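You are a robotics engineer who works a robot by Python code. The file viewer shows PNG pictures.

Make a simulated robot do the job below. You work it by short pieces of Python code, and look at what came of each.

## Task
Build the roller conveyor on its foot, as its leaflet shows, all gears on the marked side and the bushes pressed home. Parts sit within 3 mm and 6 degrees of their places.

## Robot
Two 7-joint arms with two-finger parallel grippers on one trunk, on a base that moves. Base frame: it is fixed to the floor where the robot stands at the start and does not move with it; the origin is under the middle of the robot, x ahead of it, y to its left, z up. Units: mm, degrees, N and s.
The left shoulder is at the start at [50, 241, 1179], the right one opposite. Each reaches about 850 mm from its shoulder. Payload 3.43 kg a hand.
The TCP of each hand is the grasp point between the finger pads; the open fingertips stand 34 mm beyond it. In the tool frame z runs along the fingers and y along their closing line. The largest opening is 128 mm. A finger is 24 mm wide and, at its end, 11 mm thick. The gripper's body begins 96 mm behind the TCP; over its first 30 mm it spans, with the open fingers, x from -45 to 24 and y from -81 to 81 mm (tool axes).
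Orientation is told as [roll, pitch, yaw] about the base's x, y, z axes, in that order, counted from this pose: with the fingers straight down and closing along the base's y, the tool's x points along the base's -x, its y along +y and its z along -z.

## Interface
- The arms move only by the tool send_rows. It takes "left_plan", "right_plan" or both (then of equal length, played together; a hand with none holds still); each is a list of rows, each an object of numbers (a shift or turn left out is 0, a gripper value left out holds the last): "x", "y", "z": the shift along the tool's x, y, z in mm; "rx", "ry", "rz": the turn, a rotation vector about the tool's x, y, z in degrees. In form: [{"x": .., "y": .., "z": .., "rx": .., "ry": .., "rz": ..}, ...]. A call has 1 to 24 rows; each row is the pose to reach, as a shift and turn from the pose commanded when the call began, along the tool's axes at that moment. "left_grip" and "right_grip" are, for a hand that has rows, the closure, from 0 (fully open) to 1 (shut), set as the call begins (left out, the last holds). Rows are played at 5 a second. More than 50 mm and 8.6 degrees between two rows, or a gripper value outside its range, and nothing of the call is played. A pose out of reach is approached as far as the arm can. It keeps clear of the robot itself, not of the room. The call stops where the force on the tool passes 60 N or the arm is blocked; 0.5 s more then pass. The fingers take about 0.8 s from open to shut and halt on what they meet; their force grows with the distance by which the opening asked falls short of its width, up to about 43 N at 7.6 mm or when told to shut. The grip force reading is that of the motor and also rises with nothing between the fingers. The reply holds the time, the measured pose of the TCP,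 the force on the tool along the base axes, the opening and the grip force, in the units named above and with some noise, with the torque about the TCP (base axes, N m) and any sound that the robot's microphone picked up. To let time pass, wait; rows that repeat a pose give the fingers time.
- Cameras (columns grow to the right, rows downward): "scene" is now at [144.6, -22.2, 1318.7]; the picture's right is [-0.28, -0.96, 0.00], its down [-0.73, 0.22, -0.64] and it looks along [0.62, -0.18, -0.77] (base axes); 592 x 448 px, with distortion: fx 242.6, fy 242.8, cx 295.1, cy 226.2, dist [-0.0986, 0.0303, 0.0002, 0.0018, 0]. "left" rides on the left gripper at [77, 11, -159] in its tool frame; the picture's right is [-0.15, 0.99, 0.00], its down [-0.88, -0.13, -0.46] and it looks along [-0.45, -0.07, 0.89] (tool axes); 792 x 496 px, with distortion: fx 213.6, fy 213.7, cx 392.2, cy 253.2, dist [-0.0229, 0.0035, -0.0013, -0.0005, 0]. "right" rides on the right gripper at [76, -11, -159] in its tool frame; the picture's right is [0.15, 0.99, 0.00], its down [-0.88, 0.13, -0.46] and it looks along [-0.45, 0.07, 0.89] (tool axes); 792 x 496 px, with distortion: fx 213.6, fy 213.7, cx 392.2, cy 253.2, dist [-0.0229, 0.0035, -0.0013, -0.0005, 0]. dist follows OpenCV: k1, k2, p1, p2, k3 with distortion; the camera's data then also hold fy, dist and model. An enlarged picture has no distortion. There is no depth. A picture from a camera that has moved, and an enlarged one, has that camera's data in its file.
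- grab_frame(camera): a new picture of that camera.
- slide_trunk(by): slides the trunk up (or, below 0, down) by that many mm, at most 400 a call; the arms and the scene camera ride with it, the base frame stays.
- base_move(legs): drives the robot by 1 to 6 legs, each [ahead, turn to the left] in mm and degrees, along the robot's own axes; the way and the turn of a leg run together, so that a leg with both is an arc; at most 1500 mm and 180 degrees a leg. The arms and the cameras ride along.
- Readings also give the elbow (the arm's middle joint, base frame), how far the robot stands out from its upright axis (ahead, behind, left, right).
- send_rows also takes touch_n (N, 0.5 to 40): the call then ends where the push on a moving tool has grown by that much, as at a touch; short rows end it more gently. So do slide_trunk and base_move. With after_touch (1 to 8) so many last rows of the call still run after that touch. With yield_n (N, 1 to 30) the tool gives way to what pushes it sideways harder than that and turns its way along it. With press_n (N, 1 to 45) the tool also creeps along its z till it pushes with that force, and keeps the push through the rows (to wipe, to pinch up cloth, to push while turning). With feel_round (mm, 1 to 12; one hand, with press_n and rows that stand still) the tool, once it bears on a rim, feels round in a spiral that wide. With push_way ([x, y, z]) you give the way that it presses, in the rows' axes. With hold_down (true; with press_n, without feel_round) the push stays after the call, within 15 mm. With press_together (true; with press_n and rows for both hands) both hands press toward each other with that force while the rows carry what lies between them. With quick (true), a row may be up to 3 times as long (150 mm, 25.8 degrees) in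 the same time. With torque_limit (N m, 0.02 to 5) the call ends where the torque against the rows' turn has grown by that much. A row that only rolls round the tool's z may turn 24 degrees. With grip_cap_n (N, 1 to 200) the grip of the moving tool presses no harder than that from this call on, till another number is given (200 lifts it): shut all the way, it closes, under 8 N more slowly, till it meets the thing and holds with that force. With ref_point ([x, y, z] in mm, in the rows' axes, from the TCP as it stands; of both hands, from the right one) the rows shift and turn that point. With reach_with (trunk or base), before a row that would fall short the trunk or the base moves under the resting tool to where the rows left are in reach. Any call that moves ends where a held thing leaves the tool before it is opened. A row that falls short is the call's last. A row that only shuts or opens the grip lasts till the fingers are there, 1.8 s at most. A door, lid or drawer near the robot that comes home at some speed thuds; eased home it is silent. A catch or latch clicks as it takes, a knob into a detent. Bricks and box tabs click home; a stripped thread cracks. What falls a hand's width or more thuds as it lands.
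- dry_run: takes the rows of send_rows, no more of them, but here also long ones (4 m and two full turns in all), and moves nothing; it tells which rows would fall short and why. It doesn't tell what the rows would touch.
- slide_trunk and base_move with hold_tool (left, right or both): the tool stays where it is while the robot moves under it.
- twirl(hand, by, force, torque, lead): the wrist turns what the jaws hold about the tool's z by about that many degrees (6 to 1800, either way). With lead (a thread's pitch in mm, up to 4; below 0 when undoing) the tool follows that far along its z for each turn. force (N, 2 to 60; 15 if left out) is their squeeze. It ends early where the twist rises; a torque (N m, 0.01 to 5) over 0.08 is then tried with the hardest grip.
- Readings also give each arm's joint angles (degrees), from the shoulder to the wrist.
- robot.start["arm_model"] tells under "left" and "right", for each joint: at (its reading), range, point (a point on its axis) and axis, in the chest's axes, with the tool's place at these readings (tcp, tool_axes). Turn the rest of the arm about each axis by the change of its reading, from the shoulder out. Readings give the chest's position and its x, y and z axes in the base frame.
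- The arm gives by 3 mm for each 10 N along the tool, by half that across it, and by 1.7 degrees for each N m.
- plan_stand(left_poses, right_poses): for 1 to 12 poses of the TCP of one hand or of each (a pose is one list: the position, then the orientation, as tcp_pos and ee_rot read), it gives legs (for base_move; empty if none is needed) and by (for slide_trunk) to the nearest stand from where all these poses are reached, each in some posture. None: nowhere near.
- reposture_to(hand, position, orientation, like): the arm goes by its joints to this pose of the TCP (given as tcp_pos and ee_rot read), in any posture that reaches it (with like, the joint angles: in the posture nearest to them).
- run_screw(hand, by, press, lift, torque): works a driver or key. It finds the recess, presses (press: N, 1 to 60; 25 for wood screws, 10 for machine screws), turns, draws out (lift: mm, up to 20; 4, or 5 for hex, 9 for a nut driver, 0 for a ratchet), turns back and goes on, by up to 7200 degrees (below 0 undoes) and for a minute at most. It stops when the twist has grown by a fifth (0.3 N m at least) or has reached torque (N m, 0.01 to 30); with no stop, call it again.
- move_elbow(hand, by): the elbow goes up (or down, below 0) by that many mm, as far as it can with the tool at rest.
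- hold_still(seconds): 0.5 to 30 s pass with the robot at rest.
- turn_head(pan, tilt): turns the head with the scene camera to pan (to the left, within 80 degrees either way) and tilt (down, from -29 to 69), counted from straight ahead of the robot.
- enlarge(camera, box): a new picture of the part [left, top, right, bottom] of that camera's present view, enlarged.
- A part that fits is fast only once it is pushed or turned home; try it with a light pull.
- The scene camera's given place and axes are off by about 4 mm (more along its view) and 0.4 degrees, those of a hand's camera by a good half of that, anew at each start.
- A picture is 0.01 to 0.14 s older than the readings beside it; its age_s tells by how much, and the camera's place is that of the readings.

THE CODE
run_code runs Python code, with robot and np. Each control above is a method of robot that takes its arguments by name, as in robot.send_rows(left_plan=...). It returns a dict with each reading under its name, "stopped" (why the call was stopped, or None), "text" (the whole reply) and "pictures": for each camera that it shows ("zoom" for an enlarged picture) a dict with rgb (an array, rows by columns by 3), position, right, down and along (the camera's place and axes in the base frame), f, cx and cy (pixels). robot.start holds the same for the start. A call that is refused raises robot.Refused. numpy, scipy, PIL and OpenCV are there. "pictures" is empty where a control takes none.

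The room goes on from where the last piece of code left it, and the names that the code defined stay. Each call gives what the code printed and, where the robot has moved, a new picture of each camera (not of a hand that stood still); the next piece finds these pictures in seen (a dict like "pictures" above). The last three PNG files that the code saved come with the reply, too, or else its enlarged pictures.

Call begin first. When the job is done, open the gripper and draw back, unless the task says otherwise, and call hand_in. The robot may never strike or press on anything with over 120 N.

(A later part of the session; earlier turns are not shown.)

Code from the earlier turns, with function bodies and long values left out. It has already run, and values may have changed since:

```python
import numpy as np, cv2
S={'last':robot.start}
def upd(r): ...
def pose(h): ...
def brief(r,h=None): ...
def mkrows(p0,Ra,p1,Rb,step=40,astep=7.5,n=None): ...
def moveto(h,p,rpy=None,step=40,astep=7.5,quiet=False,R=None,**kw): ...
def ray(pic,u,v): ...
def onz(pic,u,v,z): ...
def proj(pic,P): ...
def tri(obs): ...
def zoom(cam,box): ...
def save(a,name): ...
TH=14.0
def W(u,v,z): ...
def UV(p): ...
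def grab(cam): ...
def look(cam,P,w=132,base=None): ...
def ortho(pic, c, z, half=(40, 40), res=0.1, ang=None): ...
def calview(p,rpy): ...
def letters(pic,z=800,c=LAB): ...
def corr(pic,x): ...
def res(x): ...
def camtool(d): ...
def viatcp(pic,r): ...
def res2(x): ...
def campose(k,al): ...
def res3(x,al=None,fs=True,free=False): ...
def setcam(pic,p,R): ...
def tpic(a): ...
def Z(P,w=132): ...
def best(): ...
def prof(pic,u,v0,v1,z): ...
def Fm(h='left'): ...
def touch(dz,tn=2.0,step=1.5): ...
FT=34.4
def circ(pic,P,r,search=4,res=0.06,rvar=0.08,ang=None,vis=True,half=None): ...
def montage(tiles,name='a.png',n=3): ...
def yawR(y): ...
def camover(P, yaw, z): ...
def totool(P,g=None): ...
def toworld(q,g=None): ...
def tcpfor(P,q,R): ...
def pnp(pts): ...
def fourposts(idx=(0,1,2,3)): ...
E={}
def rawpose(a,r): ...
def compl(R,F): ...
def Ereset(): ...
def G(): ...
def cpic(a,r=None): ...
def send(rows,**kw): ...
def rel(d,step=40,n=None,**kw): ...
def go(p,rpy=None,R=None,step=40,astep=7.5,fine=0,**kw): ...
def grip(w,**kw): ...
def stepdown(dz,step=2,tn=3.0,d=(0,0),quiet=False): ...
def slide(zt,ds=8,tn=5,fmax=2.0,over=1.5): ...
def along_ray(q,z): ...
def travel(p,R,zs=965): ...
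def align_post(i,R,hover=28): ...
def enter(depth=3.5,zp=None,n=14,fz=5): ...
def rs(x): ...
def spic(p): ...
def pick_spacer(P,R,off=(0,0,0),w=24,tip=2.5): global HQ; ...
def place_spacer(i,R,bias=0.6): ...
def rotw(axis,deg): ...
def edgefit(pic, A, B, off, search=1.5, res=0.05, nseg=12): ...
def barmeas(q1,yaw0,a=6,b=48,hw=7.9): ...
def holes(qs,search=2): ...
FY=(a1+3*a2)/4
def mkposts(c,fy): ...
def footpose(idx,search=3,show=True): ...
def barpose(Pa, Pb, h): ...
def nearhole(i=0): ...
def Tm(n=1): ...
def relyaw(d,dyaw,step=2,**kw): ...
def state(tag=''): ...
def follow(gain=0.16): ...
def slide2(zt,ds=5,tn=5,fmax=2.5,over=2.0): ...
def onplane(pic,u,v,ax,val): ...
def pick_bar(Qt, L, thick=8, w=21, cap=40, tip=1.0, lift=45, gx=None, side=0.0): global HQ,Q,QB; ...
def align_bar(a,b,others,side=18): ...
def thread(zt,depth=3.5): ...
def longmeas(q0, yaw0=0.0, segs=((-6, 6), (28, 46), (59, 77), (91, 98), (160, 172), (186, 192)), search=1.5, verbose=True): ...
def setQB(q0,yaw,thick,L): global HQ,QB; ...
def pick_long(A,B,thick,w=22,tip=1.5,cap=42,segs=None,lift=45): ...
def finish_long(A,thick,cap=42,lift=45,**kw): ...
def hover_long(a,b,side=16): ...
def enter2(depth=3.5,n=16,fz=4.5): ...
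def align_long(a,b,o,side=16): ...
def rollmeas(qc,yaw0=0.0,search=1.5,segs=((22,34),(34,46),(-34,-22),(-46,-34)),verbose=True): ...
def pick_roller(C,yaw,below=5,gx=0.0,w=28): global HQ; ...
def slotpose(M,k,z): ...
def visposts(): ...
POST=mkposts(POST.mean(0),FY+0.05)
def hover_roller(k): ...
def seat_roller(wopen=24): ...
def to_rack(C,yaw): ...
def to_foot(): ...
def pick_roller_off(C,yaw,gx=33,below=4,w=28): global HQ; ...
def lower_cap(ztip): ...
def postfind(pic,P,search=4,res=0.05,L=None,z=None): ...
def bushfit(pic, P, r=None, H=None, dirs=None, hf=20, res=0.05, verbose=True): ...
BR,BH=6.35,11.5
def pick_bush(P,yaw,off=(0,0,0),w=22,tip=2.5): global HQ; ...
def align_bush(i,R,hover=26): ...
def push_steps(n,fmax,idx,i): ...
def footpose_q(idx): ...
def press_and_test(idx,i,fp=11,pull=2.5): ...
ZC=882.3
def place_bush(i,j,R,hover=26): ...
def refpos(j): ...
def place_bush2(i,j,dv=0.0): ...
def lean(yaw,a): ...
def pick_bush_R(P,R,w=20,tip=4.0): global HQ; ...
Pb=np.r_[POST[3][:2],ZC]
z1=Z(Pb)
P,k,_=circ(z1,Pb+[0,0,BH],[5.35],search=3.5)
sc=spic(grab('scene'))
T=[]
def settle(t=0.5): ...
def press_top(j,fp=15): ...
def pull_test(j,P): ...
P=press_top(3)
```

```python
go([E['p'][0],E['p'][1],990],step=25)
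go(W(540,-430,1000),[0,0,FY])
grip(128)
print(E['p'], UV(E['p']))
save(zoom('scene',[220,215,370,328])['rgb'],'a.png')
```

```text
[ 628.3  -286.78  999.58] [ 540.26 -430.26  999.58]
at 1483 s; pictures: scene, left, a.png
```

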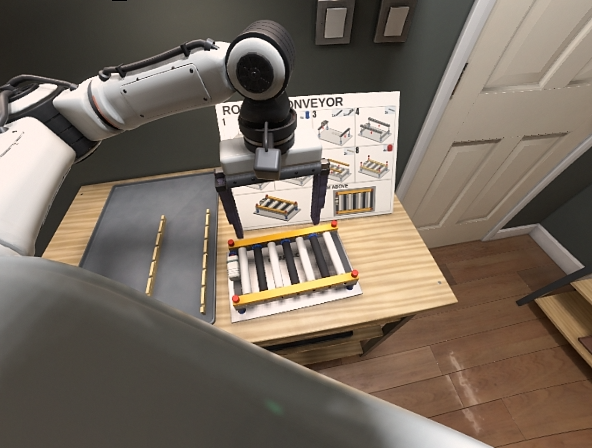

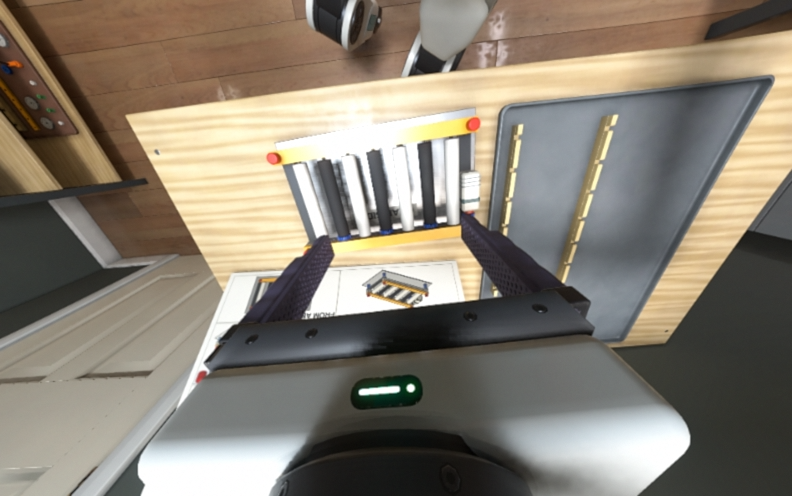

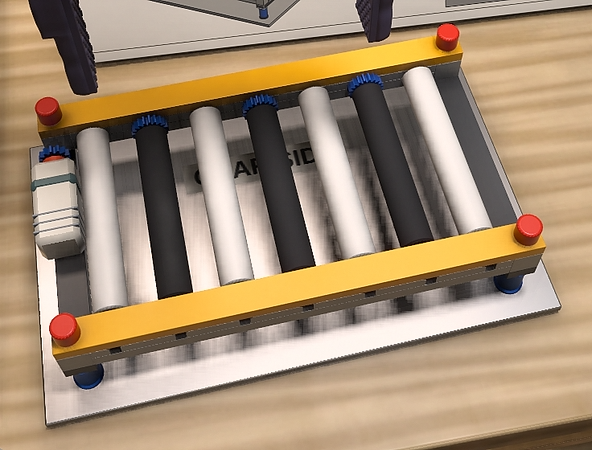

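```python
go(W(560,-250,1080),[0,0,TH])
print(E['p'], UV(E['p']))
save(zoom('scene',[205,85,405,235])['rgb'],'a.png')
save(zoom('scene',[220,215,370,328])['rgb'],'b.png')
save(zoom('scene',[310,165,400,233])['rgb'],'c.png')
```

```text
[ 602.83 -107.3  1080.93] [ 558.97 -249.95 1080.93]
at 1485 s; pictures: scene, left, a.png, b.png, c.png
```

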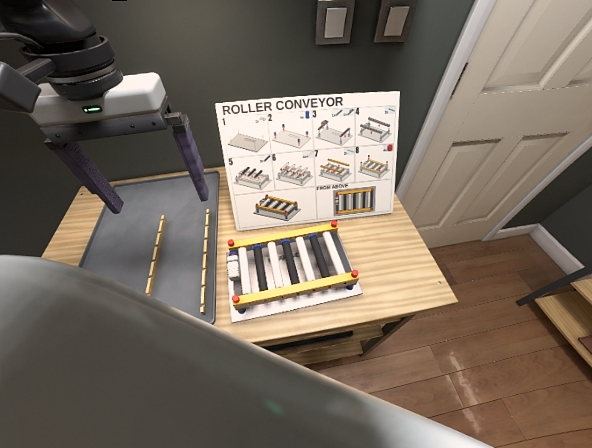

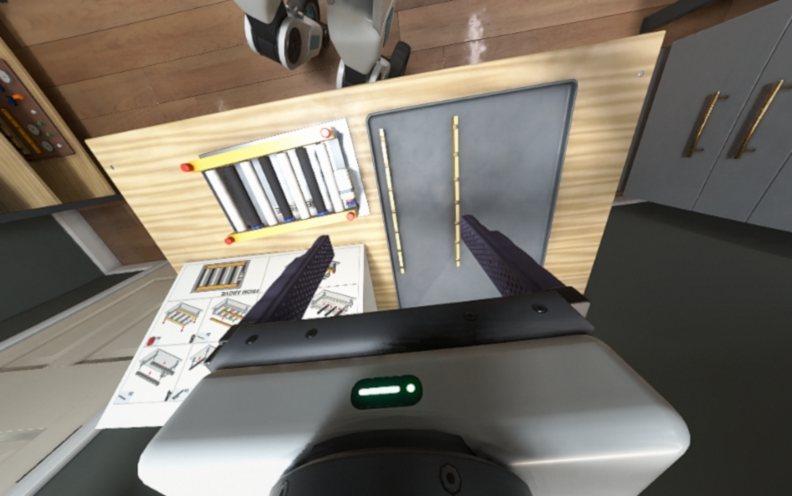

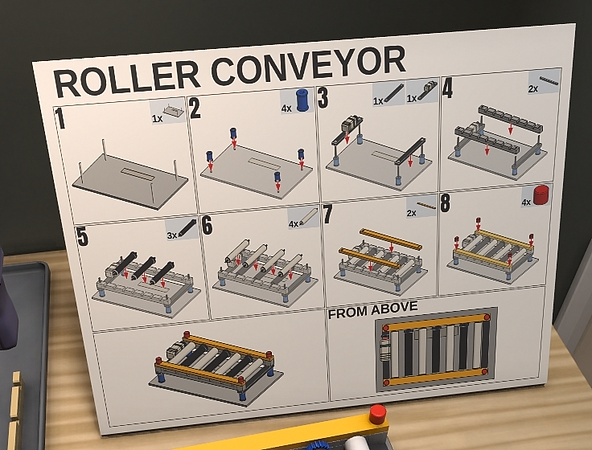

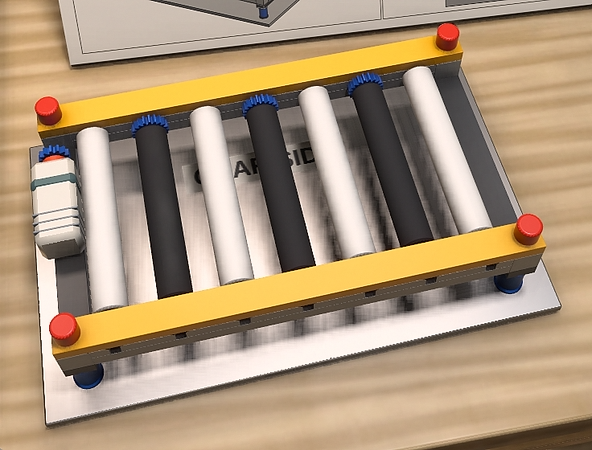

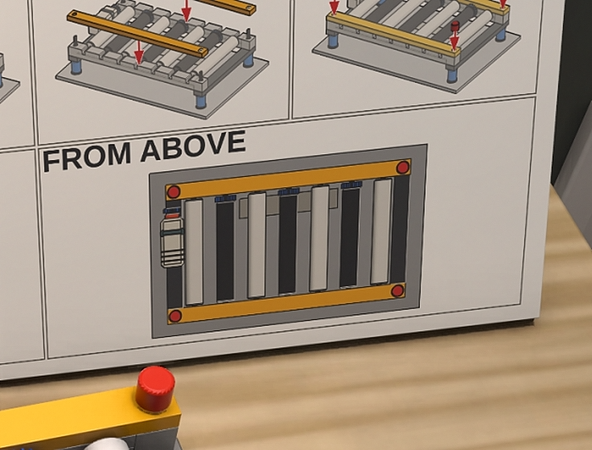

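Request:
hand_in()

```text
Handed in.
```

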